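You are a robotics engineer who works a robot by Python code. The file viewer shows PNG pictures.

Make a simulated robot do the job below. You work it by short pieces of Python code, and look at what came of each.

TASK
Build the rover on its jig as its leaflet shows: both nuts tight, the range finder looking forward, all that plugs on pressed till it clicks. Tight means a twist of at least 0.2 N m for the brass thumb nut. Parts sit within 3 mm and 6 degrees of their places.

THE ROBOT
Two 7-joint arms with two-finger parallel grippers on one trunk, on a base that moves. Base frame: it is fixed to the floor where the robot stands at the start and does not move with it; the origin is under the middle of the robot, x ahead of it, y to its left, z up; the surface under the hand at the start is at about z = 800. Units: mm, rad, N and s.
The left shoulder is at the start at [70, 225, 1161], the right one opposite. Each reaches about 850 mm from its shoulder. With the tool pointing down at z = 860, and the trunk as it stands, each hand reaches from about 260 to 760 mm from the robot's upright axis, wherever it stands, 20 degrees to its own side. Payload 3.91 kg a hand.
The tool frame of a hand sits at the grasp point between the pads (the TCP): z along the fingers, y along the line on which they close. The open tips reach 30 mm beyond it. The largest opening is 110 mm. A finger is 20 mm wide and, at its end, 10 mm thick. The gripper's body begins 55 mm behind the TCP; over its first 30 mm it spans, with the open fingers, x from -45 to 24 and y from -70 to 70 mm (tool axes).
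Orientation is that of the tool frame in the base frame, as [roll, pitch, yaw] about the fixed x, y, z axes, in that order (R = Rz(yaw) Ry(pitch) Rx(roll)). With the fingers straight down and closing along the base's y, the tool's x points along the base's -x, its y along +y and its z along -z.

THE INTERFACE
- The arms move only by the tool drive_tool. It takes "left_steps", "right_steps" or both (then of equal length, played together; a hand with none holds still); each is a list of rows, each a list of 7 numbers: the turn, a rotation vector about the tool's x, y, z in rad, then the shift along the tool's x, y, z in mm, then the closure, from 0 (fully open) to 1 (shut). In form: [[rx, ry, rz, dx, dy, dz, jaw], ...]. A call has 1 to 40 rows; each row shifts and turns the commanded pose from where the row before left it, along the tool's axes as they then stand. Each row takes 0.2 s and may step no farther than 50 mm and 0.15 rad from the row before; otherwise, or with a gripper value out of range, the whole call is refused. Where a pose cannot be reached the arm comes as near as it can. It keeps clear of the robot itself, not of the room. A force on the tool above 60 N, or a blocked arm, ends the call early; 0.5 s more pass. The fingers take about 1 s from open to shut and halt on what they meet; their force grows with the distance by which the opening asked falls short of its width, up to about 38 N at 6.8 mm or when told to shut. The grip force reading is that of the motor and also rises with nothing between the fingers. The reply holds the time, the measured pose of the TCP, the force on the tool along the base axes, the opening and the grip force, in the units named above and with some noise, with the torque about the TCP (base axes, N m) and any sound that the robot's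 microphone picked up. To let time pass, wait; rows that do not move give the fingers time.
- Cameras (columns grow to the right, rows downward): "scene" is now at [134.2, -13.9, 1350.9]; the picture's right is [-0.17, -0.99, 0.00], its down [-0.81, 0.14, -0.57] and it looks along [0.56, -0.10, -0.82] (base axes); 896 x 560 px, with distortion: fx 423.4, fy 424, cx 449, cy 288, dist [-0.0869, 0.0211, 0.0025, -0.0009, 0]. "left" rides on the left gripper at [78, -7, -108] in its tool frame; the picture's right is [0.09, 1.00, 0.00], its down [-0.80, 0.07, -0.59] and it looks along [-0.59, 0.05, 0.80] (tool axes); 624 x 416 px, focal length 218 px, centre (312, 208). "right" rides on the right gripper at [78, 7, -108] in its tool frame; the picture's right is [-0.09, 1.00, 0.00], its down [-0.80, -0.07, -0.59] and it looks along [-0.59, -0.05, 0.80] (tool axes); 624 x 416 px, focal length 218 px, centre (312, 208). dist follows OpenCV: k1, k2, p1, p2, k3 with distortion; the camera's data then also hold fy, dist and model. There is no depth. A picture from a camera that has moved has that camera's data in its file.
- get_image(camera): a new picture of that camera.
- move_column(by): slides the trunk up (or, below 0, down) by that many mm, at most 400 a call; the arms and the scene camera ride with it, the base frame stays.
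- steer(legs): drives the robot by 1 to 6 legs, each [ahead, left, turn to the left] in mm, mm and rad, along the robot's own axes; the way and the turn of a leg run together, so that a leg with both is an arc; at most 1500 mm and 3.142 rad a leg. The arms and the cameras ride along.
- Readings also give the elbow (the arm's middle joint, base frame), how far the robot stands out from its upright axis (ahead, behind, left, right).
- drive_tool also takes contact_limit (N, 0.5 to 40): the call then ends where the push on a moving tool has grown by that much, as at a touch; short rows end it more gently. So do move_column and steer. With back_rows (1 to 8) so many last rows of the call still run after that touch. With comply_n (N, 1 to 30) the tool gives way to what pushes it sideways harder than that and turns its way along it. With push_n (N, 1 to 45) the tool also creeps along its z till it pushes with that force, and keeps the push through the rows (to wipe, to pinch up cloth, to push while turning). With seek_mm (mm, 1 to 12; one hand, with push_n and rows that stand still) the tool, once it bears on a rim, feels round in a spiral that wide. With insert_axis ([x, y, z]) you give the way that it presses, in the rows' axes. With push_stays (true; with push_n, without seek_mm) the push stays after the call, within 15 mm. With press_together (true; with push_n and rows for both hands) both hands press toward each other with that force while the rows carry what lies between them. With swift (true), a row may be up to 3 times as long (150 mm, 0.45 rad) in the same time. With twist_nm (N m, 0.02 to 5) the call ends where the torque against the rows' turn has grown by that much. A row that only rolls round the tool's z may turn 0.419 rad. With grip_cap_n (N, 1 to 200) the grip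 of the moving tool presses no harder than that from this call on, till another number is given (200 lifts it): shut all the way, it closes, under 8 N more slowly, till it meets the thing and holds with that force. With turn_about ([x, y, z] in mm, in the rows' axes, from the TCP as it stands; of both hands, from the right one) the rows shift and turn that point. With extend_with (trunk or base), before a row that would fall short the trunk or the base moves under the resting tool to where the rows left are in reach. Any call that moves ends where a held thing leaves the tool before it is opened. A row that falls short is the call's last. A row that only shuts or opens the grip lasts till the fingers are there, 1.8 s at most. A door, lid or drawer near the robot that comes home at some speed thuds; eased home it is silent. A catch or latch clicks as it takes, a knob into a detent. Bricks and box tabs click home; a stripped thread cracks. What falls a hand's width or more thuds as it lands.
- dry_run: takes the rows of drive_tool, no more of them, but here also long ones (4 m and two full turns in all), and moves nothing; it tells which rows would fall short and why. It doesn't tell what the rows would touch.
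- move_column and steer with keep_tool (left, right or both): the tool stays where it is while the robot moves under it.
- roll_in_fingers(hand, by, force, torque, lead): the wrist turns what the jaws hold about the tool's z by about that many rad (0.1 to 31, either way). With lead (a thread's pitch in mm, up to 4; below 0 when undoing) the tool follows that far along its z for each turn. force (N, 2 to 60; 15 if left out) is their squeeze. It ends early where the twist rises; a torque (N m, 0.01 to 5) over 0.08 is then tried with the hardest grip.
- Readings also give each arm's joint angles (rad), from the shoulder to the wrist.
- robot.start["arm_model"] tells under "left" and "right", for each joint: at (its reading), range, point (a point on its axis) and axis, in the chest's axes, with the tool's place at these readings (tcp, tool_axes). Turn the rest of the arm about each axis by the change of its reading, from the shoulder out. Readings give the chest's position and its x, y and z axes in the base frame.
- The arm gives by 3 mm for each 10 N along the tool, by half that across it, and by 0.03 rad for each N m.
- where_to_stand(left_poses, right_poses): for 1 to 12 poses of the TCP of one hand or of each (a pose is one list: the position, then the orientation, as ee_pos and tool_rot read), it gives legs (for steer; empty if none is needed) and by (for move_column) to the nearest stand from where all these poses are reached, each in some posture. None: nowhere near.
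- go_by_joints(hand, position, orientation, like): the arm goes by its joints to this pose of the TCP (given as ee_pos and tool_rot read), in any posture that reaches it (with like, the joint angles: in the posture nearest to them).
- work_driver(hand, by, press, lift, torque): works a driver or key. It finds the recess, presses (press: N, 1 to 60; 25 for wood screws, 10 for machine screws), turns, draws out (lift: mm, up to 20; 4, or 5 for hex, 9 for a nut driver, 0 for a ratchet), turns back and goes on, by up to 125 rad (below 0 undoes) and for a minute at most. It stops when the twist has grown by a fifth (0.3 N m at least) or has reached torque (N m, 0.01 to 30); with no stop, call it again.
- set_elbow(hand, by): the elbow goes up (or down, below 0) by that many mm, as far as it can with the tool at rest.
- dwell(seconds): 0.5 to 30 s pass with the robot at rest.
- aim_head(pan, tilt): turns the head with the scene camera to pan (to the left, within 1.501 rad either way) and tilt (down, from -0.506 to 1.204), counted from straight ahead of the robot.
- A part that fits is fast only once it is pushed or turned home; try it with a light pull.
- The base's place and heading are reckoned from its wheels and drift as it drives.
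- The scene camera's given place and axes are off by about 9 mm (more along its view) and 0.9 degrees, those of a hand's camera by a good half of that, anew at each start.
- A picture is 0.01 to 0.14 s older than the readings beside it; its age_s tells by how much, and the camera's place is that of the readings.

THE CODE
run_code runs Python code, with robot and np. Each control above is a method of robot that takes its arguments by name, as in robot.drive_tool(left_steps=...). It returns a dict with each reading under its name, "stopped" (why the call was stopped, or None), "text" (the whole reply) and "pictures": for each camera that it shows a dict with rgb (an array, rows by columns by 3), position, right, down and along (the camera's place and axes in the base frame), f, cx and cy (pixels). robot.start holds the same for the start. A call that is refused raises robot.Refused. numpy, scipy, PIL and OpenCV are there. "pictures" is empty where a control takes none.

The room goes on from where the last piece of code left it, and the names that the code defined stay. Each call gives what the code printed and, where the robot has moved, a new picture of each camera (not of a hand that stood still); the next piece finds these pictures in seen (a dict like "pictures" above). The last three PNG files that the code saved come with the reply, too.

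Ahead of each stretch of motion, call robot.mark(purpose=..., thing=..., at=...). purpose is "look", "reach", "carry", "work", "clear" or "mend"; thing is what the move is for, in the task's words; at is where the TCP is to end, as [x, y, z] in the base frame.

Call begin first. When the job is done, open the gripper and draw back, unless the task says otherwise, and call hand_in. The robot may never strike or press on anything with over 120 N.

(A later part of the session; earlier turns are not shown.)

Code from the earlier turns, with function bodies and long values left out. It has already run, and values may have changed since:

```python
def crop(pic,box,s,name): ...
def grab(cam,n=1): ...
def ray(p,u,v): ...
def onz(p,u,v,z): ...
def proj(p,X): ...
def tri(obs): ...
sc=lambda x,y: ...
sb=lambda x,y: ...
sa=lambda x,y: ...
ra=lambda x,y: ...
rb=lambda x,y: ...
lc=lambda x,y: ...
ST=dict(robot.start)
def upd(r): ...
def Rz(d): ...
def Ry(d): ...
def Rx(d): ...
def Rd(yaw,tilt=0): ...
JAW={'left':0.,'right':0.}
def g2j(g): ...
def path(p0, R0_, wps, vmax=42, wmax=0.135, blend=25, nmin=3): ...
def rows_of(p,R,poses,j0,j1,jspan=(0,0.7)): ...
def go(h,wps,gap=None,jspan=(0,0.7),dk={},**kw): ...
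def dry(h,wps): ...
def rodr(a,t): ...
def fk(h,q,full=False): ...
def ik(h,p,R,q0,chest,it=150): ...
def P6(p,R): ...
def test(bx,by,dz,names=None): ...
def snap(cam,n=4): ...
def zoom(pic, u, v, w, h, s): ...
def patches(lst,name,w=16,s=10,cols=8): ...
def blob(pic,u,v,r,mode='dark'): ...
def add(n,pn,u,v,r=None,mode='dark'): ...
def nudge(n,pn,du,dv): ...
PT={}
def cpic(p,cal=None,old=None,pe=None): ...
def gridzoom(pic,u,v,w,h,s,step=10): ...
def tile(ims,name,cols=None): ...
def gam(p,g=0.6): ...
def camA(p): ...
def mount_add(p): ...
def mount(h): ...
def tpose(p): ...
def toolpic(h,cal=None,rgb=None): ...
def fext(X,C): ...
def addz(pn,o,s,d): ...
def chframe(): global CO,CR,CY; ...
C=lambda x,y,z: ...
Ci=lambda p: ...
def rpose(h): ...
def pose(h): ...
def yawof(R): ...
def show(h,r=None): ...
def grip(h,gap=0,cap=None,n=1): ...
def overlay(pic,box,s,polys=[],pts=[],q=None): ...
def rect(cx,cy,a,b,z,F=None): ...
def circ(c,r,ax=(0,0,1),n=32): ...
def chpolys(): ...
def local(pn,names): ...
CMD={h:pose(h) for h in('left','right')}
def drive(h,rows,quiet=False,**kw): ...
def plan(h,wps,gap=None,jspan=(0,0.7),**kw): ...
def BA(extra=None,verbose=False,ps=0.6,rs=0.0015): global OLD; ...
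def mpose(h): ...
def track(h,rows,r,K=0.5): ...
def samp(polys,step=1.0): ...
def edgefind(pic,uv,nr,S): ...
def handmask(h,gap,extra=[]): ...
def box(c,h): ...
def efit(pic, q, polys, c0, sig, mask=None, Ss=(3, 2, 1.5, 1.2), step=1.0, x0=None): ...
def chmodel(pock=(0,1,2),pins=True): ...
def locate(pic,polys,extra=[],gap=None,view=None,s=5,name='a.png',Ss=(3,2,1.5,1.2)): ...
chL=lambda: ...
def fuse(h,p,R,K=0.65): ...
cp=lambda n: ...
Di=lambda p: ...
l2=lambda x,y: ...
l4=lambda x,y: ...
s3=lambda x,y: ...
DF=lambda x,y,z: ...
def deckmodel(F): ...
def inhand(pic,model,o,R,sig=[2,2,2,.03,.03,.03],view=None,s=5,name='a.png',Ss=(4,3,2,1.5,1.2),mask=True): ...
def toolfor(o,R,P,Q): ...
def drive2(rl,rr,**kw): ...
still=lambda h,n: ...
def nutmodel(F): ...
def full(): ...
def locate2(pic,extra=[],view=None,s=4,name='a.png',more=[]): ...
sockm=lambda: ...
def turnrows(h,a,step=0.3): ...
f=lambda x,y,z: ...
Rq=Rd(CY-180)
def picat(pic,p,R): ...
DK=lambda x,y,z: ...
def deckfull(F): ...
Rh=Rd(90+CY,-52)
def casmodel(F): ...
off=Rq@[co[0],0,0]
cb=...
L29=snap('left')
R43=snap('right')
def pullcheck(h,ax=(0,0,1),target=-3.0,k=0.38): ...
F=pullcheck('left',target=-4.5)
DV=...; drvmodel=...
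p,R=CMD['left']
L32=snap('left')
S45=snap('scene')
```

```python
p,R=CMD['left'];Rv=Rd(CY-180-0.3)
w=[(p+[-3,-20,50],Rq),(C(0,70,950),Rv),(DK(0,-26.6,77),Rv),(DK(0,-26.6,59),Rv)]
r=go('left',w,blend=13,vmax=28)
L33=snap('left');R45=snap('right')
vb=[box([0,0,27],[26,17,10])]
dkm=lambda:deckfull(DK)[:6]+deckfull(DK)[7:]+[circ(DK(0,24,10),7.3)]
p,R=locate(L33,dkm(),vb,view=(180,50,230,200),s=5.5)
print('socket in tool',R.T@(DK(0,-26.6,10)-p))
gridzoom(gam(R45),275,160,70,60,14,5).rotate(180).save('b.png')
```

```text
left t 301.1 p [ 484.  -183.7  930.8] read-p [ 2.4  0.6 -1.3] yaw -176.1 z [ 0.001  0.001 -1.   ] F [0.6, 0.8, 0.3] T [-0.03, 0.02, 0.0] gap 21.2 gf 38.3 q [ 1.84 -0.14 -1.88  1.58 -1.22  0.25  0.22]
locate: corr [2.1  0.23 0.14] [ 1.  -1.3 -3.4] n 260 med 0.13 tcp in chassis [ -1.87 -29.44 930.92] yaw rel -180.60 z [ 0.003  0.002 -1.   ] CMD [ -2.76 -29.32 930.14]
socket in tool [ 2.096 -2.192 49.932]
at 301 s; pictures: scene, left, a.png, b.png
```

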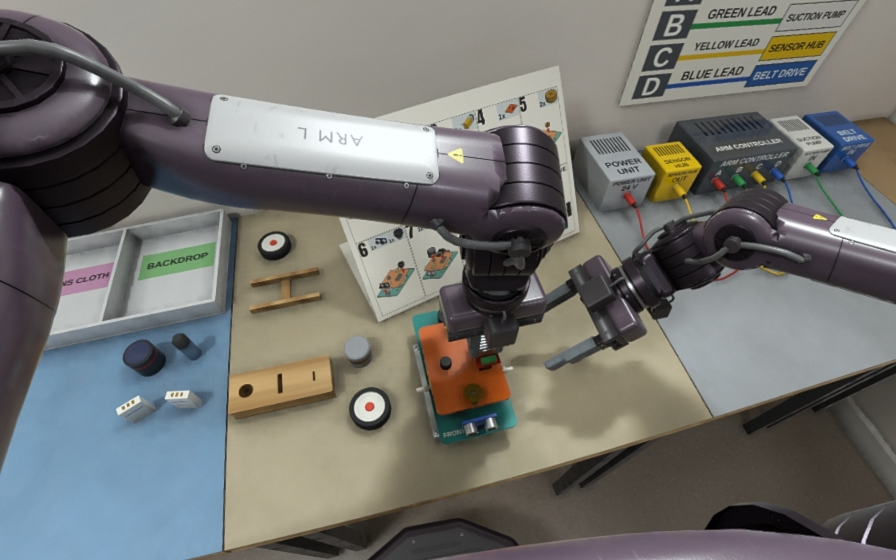

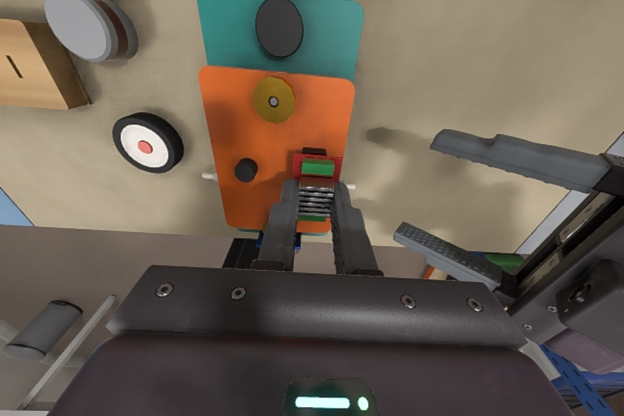

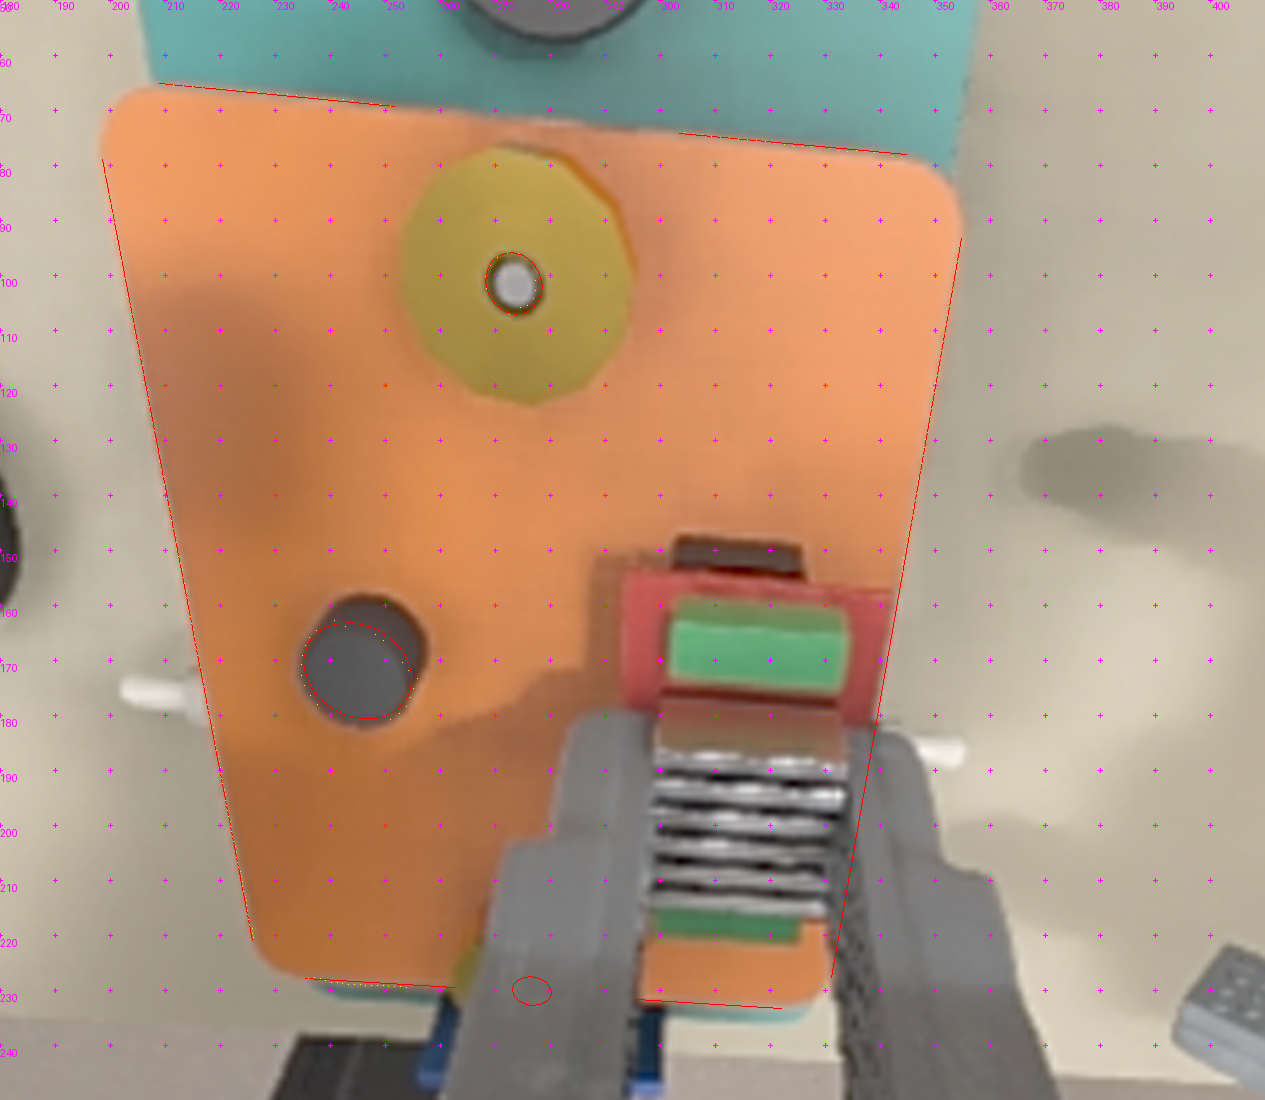

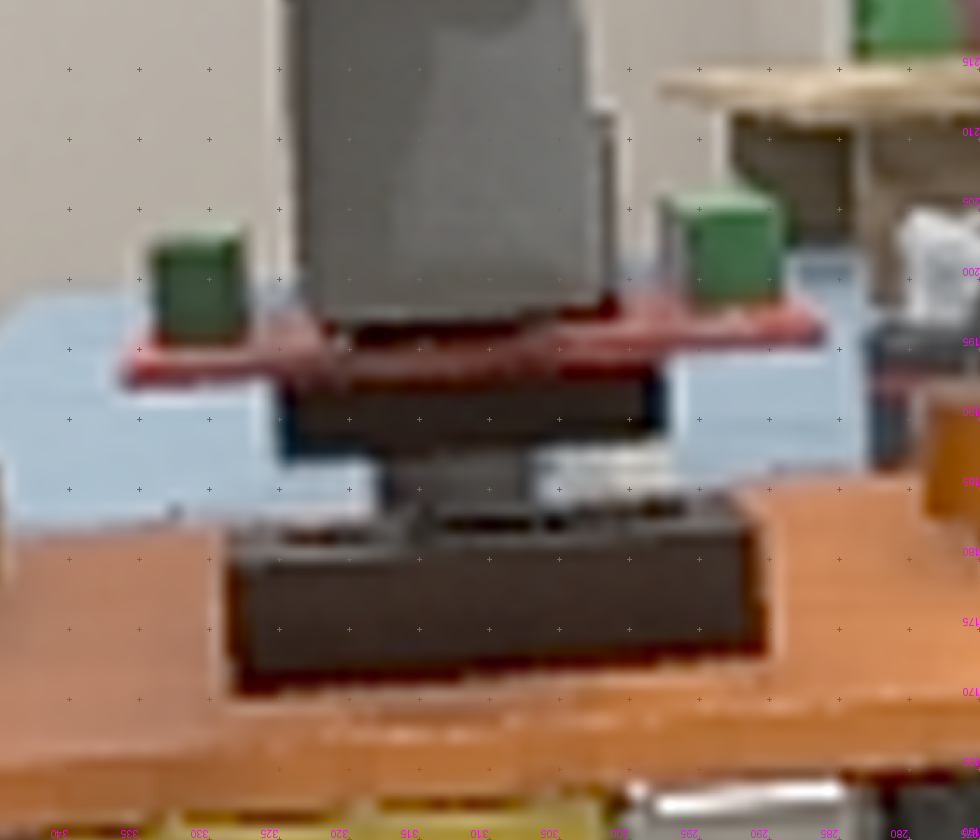

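```python
robot.mark(purpose='work',thing='motor driver',at=DK(0,-26.6,46).round().tolist())
r=drive('left',[[0,0,0,0.8,-1.3,1,1],[0,0,0,0.6,-0.9,1.5,1]]+[[0,0,0,0,0,1.7,1]]*8,contact_limit=7)
L34=snap('left');R46=snap('right')
p,R=locate(L34,dkm(),vb,view=(220,120,150,120),s=6)
print('socket in tool',R.T@(DK(0,-26.6,10)-p))
gridzoom(gam(R46),275,160,70,60,14,5).rotate(180).save('b.png')
```

```text
left t 303.1 p [ 486. -181.  923.] read-p [ 0.4  1.9 -0.4] yaw -176.1 z [-0.002  0.003 -1.   ] F [-1.2, 0.7, 0.3] T [0.0, 0.04, 0.01] gap 21.2 gf 37.8 q [ 1.82 -0.13 -1.9   1.58 -1.21  0.24  0.22]
  STOPPED: stopped in row 7 (left hand): the force on the tool changed by as much as was asked; the commanded pose now lies on the row's line, as far along as the tool got
  | stopped in row 7 (left hand): the force on the tool changed by as much as was asked; the commanded pose now lies on the row's line, as far along as the tool got
locate: corr [ 1.55 -0.38  1.42] [ 0.4  0.9 -4.9] n 282 med 0.09 tcp in chassis [ -0.22 -27.47 924.42] yaw rel -180.65 z [-0.003  0.003 -1.   ] CMD [ -1.48 -26.06 922.81]
socket in tool [ 0.715 -0.138 43.423]
at 303 s; pictures: scene, left, a.png, b.png
```

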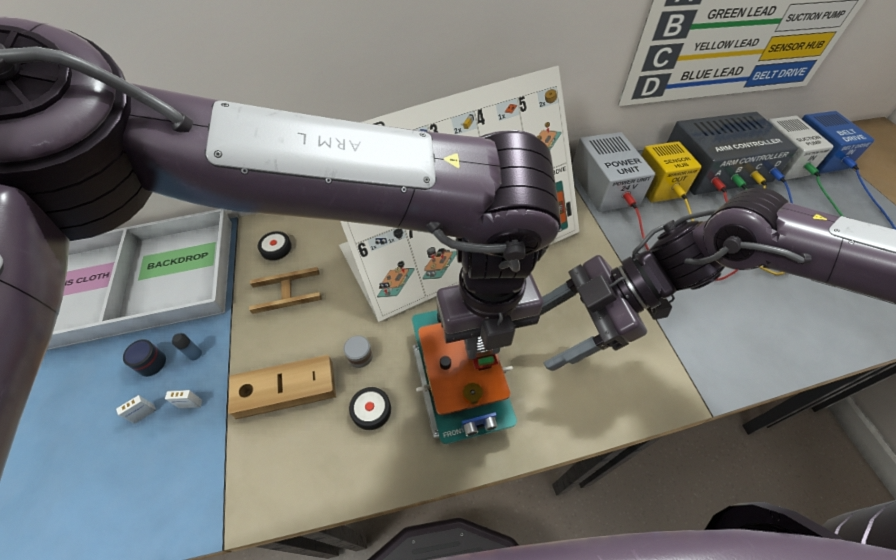

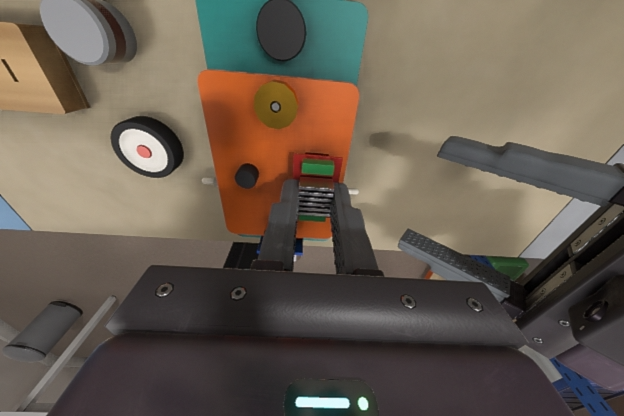

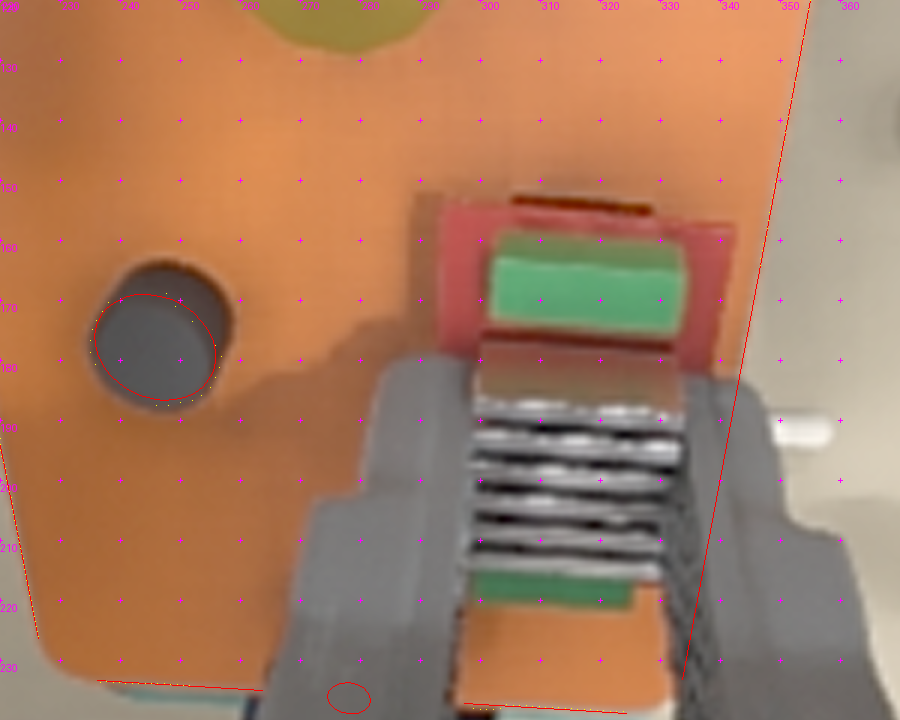

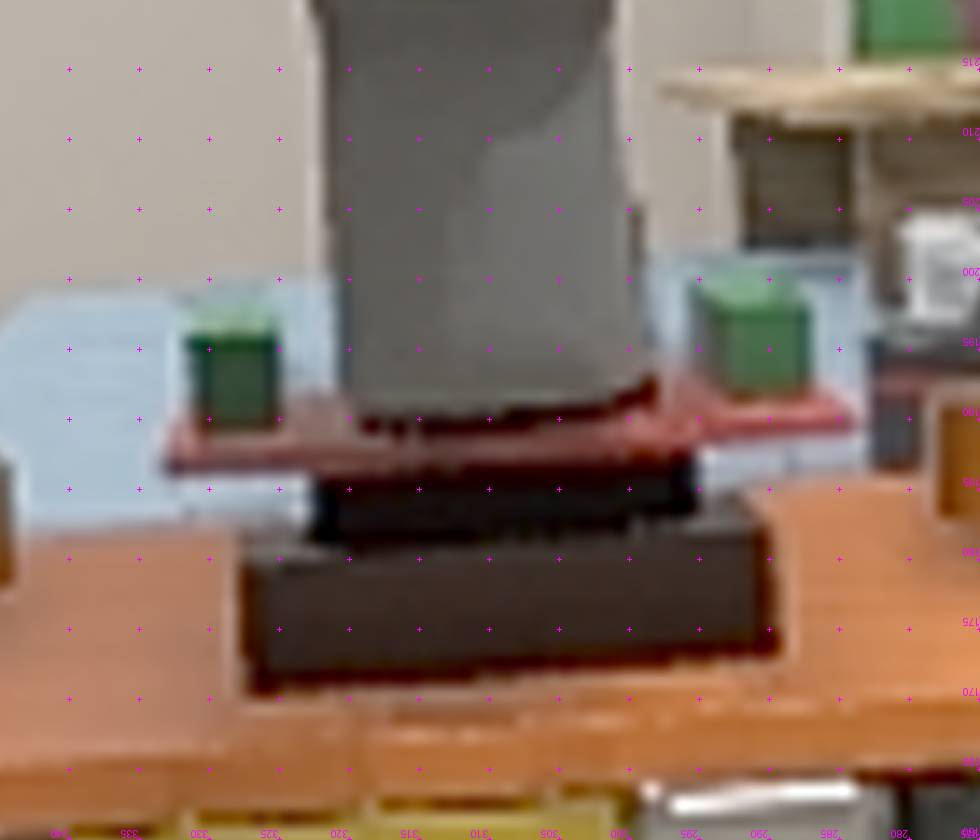

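```python
r=drive('left',still('left',10),push_n=25,seek_mm=2)
L35=snap('left');R47=snap('right')
p,R=locate(L35,dkm(),vb,view=(220,120,150,120),s=6)
print('socket in tool',R.T@(DK(0,-26.6,10)-p))
gridzoom(gam(R47),275,160,70,60,14,5).rotate(180).save('b.png')
```

```text
left t 305.6 p [ 485.  -179.3  916. ] read-p [ 2.7 -1.6 -0.5] yaw -176.0 z [ 0.001 -0.001 -1.   ] F [-2.3, -0.8, 2.4] T [-0.1, 0.01, -0.01] gap 21.2 gf 38.2 q [ 1.81 -0.13 -1.9   1.58 -1.2   0.23  0.22]
  STOPPED: stopped in row 10 (left hand): it sank and bears again, or is held from two sides; the commanded pose is now the measured one
  | left_mean force: [-2.13, -0.61, 5.59]
  | right_mean force: [0.19, -0.14, -0.03]
  | the left tool went since the first touch: [-0.3, -0.3, -0.8]
  | heard: snap
  | stopped in row 10 (left hand): it sank and bears again, or is held from two sides; the commanded pose is now the measured one
locate: corr [ 1.84 -1.97  1.34] [-0.1  1.5 -5.4] n 280 med 0.08 tcp in chassis [ -0.96 -27.4  917.34] yaw rel -180.62 z [-0.    -0.001 -1.   ] CMD [ -1.36 -26.16 915.75]
socket in tool [ 1.36  -0.257 36.338]
at 306 s; pictures: scene, left, a.png, b.png
```

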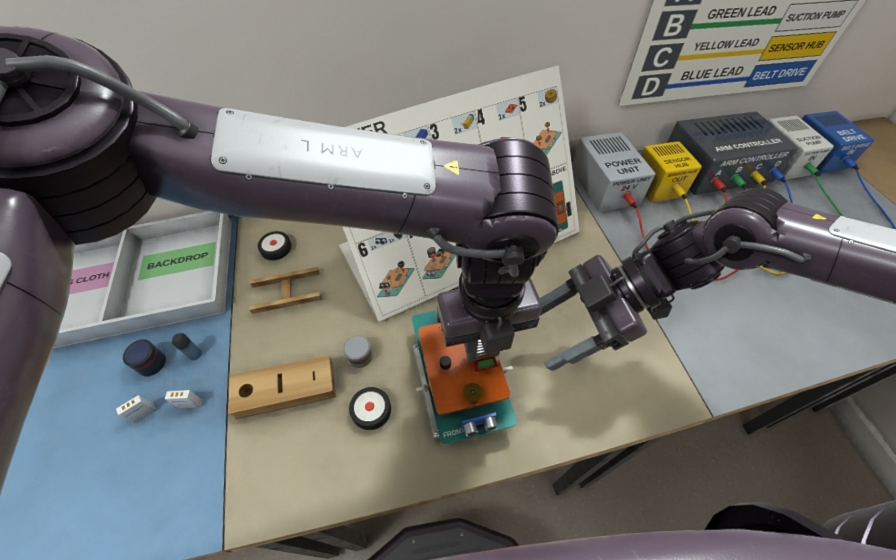

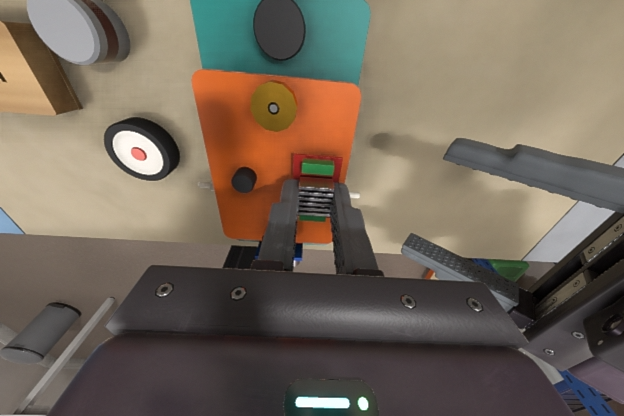

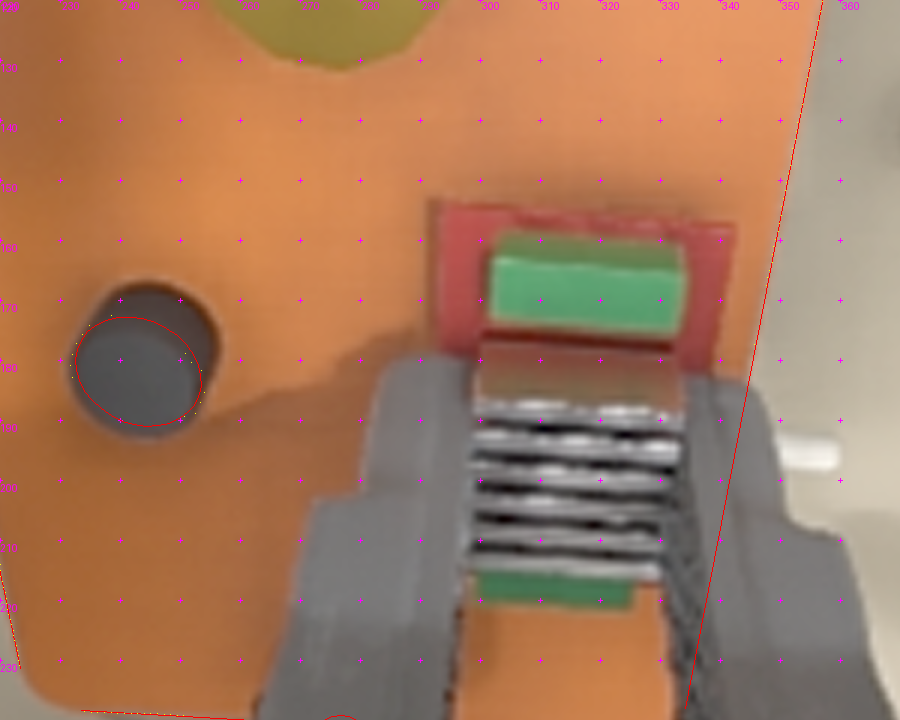

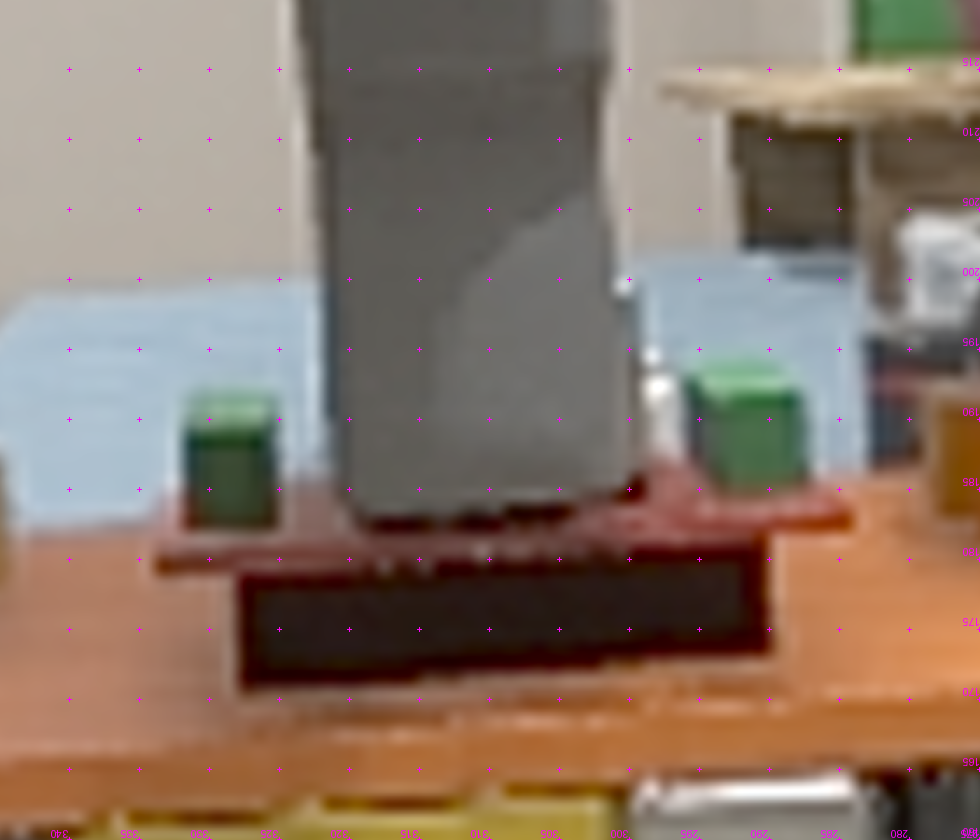

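```python
F=pullcheck('left',target=-2.5,k=0.3)
R48=snap('right')
if F<-1:
    robot.mark(purpose='clear',thing='motor driver',at=DK(0,-26.6,80).round().tolist())
    r=grip('left',gap=32)
    ld=PT['lid'];p,R=CMD['left'];Rl=Rd(CY-90)
    robot.mark(purpose='reach',thing='laser scanner',at=[*ld[:2].round(),840])
    r=go('left',[(p+[0,0,40],Rq),(C(45,105,950),Rd(-105)),([ld[0],ld[1],915],Rl),([ld[0],ld[1],875],Rl)],gap=56,jspan=(0.3,0.7),blend=15)
    L36=snap('left');S46=snap('scene');R49=snap('right')
    overlay(gam(L36),(240,130,150,110),7,[circ(ld,20),circ(ld-[0,0,30],20)]).save('a.png')
    tile([gridzoom(gam(a),275,160,70,60,7,5).rotate(180) for a in(R47,R48,R49)],'b.png')
```

```text
pull 1.47 F -4.2 [-1.1, 0.41, -4.42] moved -0.0 None
left t 308.4 p [ 486.3 -180.2  915.6] read-p [ 1.9 -1.   0.2] yaw -176.0 z [-0.     0.001 -1.   ] F [0.1, 0.3, 0.0] T [-0.06, -0.01, 0.01] gap 32.3 gf 0.1 q [ 1.81 -0.14 -1.9   1.58 -1.2   0.23  0.21]
  | left_mean force: [-0.6, 0.06, -0.5]
  | right_mean force: [-0.16, 0.03, 0.14]
left t 312.2 p [554.2  -6.5 876.2] read-p [ 0.5  0.5 -1.1] yaw -85.8 z [-0.001 -0.002 -1.   ] F [-0.1, -0.3, 0.3] T [0.01, 0.01, 0.0] gap 56.0 gf 0.1 q [ 1.73  0.37 -2.01  1.74 -1.17  0.08  1.42]
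at 312 s; pictures: scene, left, a.png, b.png
```

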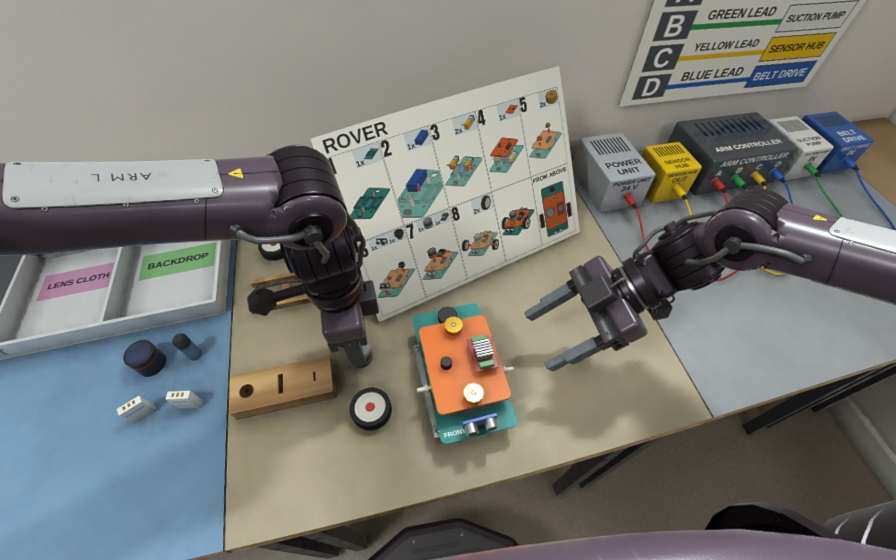

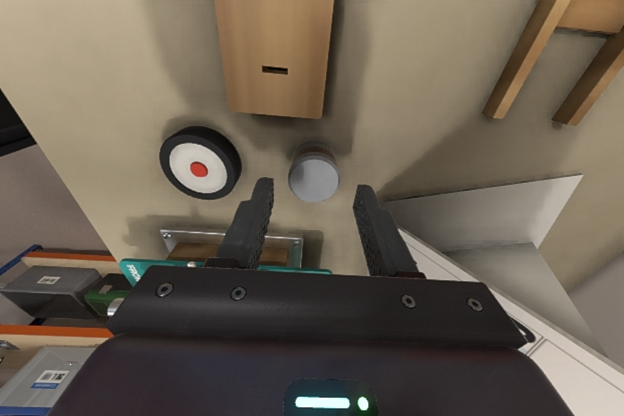

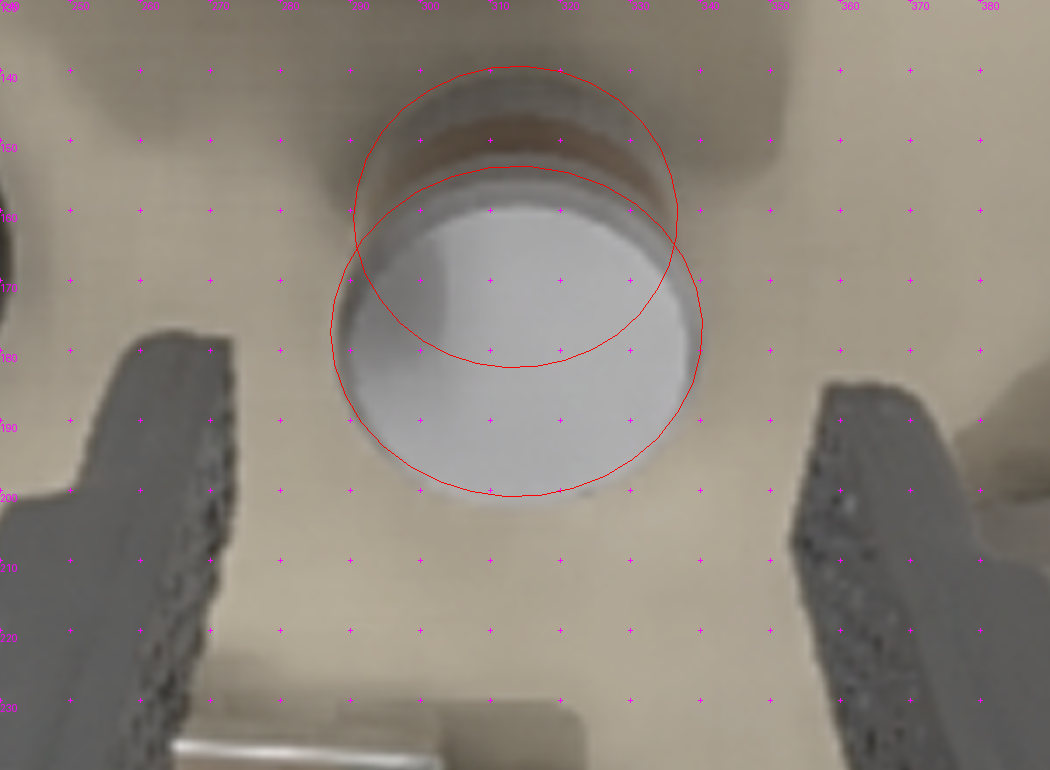

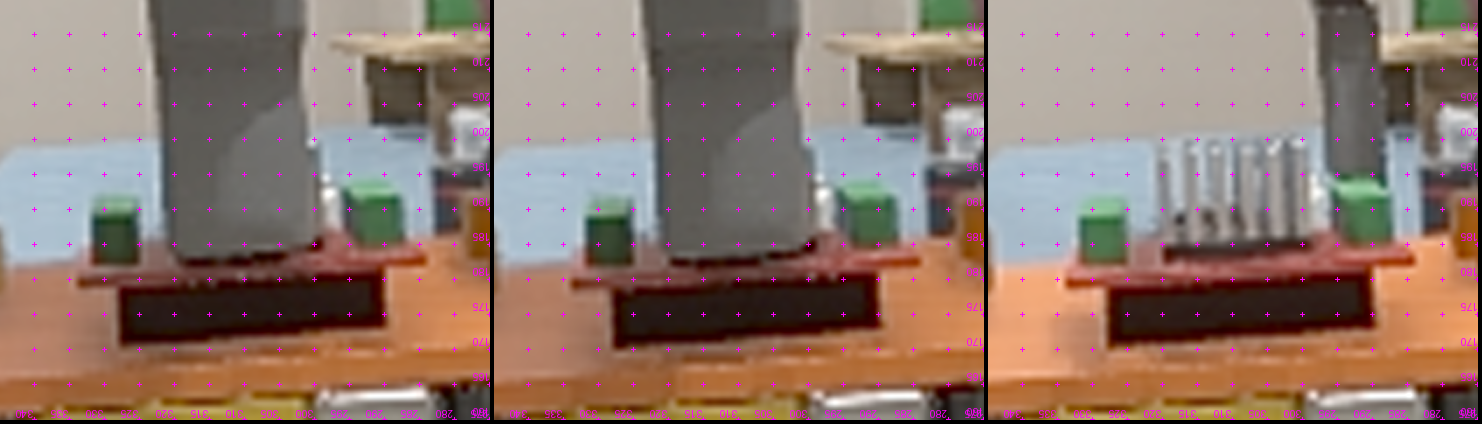

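```python
def lidmodel(F): return [circ(F(0,0,0),18.2,F(0,0,1)-F(0,0,0))]
zc=mpose('left')[0][2]+0.7-829.8
lo_,lR=inhand(L36,lidmodel,np.array([0,0,zc]),np.diag([-1.,1,-1]),sig=[3,3,.3,.003,.003,.003])
p,R=CMD['left'];tg=p+R@lo_;tg[2]=839
r=go('left',[(tg+[0,0,25],Rl),(tg,Rl)],gap=52,vmax=14,blend=4)
r=grip('left',n=2)
L37=snap('left');zc=CMD['left'][0][2]+0.7-829.8
lo_,lR=inhand(L37,lidmodel,np.array([0,0,zc]),lR,sig=[3,1,.5,.003,.003,.003],view=(260,150,110,100),s=7,name='c.png')
if 36<ST['left_finger_gap']<42:
    robot.mark(purpose='carry',thing='laser scanner',at=DK(0,24,42).round().tolist())
    p,R=CMD['left'];off=Rl@[lo_[0],0,0]
    r=go('left',[(p+[-10,-8,90],Rl),(DK(0,24,76)-off,Rl),(DK(0,24,57)-off,Rl)],blend=14,vmax=26)
    L38=snap('left');R50=snap('right')
    lo_,lR=inhand(L38,lidmodel,lo_,lR,sig=[3,1,.5,.003,.003,.003])
    lb=[box([lo_[0],0,25],[20,20,16])]
    dkm=lambda:deckfull(DK)[:6]+deckfull(DK)[7:]
    p,R=locate(L38,dkm(),lb,view=(200,100,230,150),s=6)
    print('peg in tool',R.T@(DK(0,24,10)-p))
    gridzoom(gam(R50),275,170,70,60,14,5).rotate(180).save('b.png')
```

```text
inhand o [-0.09 -0.17 46.4 ] dx [-0.09 -0.17 -0.14] drot [-0.   -0.04 -0.  ] n 160 med 0.09
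left t 313.5 p [553.7  -4.7 840.1] read-p [ 1.2 -0.5 -0.8] yaw -85.8 z [-0. -0. -1.] F [-0.2, 0.0, -0.2] T [-0.03, -0.04, -0.03] gap 53.0 gf 0.1 q [ 1.67  0.34 -2.06  1.69 -1.1   0.04  1.41]
left t 314.8 p [553.2  -5.3 839.1] read-p [ 1.4 -0.3 -0. ] yaw -85.7 z [ 0.003  0.003 -1.   ] F [-0.3, -0.3, 1.8] T [0.01, 0.04, -0.01] gap 39.0 gf 38.2 q [ 1.67  0.34 -2.06  1.69 -1.11  0.04  1.41]
  | left_mean force: [0.05, 0.1, 0.55]
  | right_mean force: [0.24, -0.16, 0.2]
inhand o [-0.85  0.03  9.78] dx [-0.85  0.03 -0.32] drot [ 0.02 -0.02  0.  ] n 83 med 0.17
left t 317.7 p [ 483.5 -129.7  928.5] read-p [2.4 0.8 0.6] yaw -85.7 z [ 0.003 -0.002 -1.   ] F [0.6, 0.5, 0.0] T [0.0, 0.0, -0.02] gap 39.0 gf 37.9 q [ 1.84  0.04 -1.89  1.77 -1.22  0.19  1.79]
inhand o [-0.59  0.23  9.04] dx [ 0.26  0.2  -0.74] drot [ 0.   -0.09  0.  ] n 100 med 0.19
locate: corr [ 0.81 -1.02  0.77] [ 1.2 -0.5 -1.5] n 218 med 0.19 tcp in chassis [  0.29  23.22 929.3 ] yaw rel -90.06 z [ 0.003 -0.001 -1.   ] CMD [  0.71  24.38 928.27]
peg in tool [ 0.263  0.239 48.298]
at 318 s; pictures: scene, left, c.png, a.png, b.png
```

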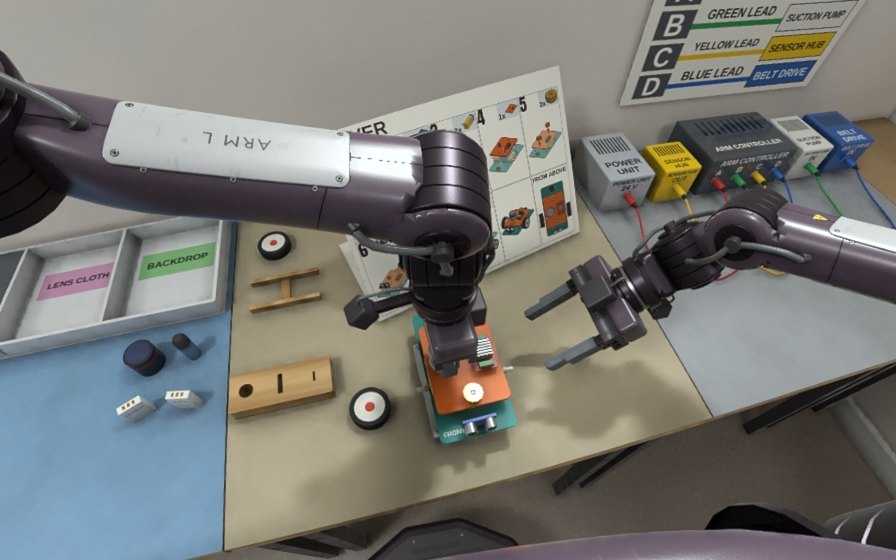

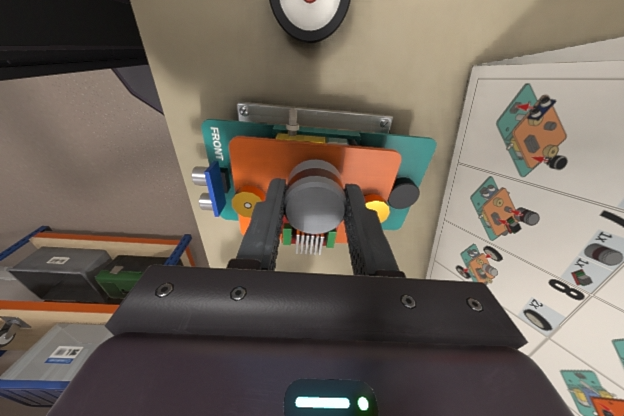

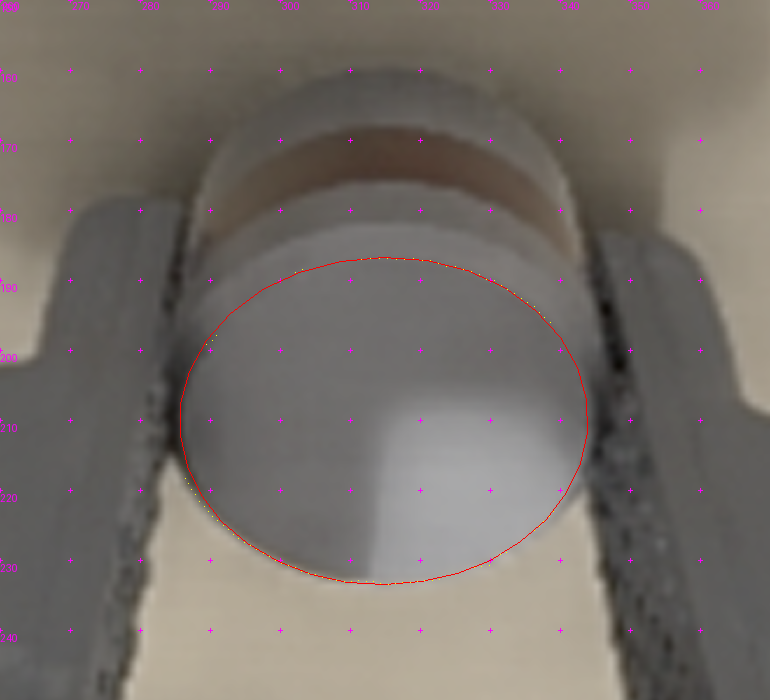

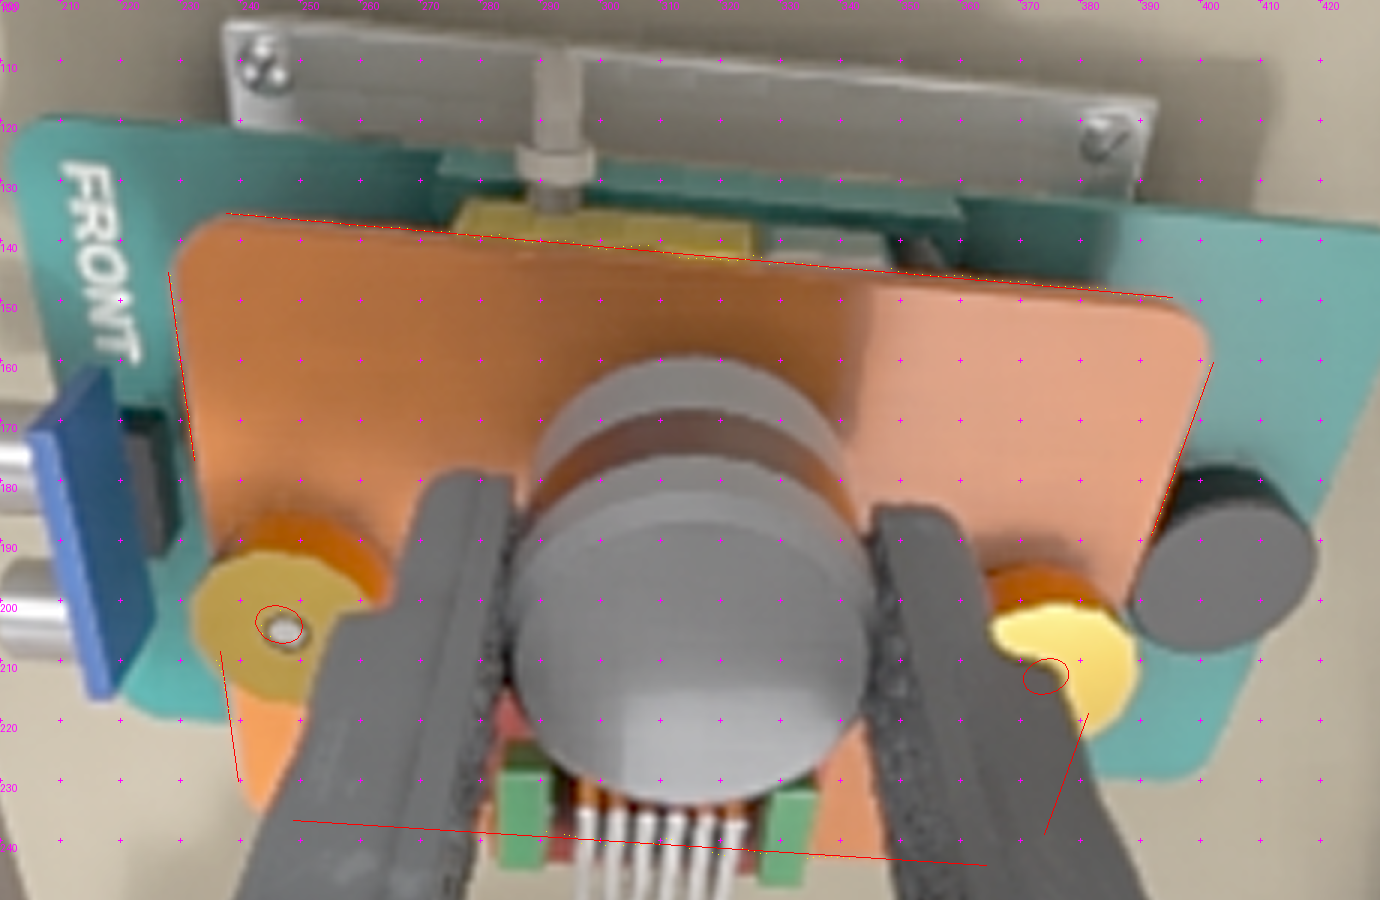

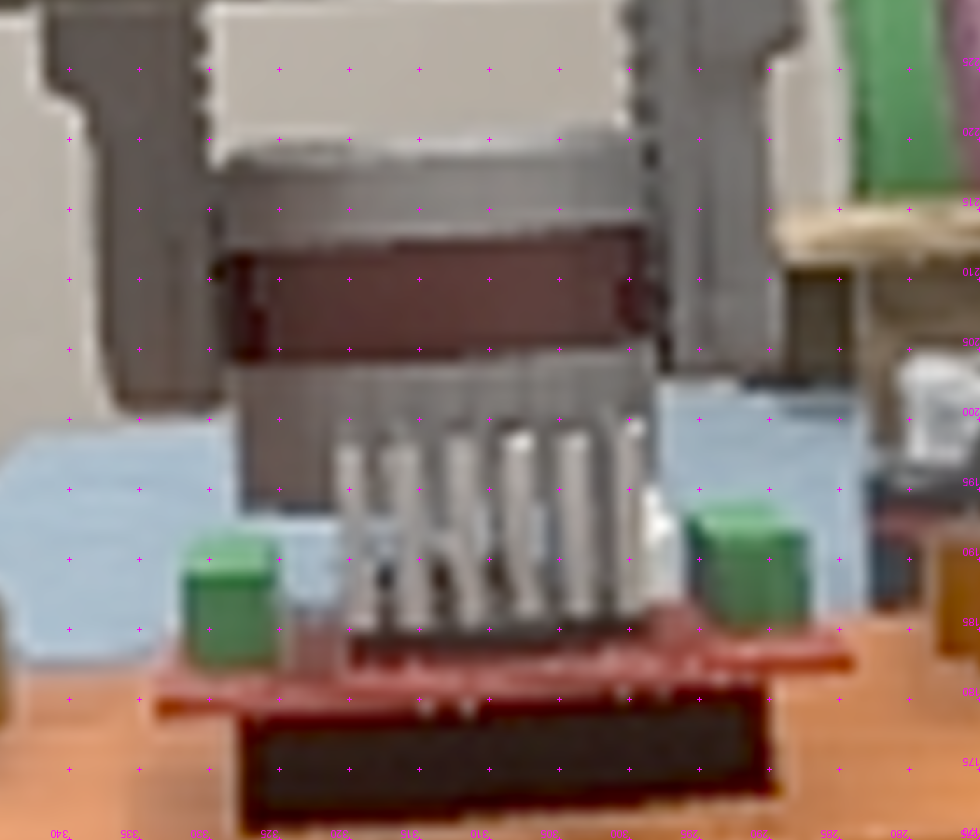

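```python
robot.mark(purpose='work',thing='laser scanner',at=DK(0,24,42).round().tolist())
r=drive('left',[[0,0,0,-0.3,0.3,1.5,1]]+[[0,0,0,0,0,2,1]]*9,contact_limit=7)
if not r.get('heard'):
    r=drive('left',still('left',10),push_n=25,seek_mm=2.5)
L39=snap('left');R51=snap('right')
lo_,lR=inhand(L39,lidmodel,lo_,lR,sig=[3,1,.5,.003,.003,.003])
p,R=locate(L39,dkm(),lb,view=(200,100,230,150),s=6)
print('peg in tool',R.T@(DK(0,24,10)-p))
gridzoom(gam(R51),275,170,70,60,10,5).rotate(180).save('b.png')
```

```text
left t 320.1 p [ 484.1 -131.8  911.1] read-p [1.1 0.9 0.2] yaw -85.7 z [ 0.002 -0.001 -1.   ] F [-1.7, -1.3, 2.7] T [0.08, 0.12, -0.03] gap 39.0 gf 37.8 q [ 1.8   0.03 -1.91  1.74 -1.2   0.17  1.78]
  | heard: snap
inhand o [-0.39 -0.01  8.56] dx [ 0.2  -0.24 -0.48] drot [ 0.01 -0.06  0.  ] n 87 med 0.18
locate: corr [ 0.46 -1.2   0.59] [ 0.5 -0.4 -1.5] n 221 med 0.21 tcp in chassis [  0.38  20.91 911.67] yaw rel -90.07 z [ 0.002 -0.    -1.   ] CMD [  0.88  23.57 909.57]
peg in tool [ 2.508  0.216 30.668]
at 320 s; pictures: scene, left, a.png, b.png
```

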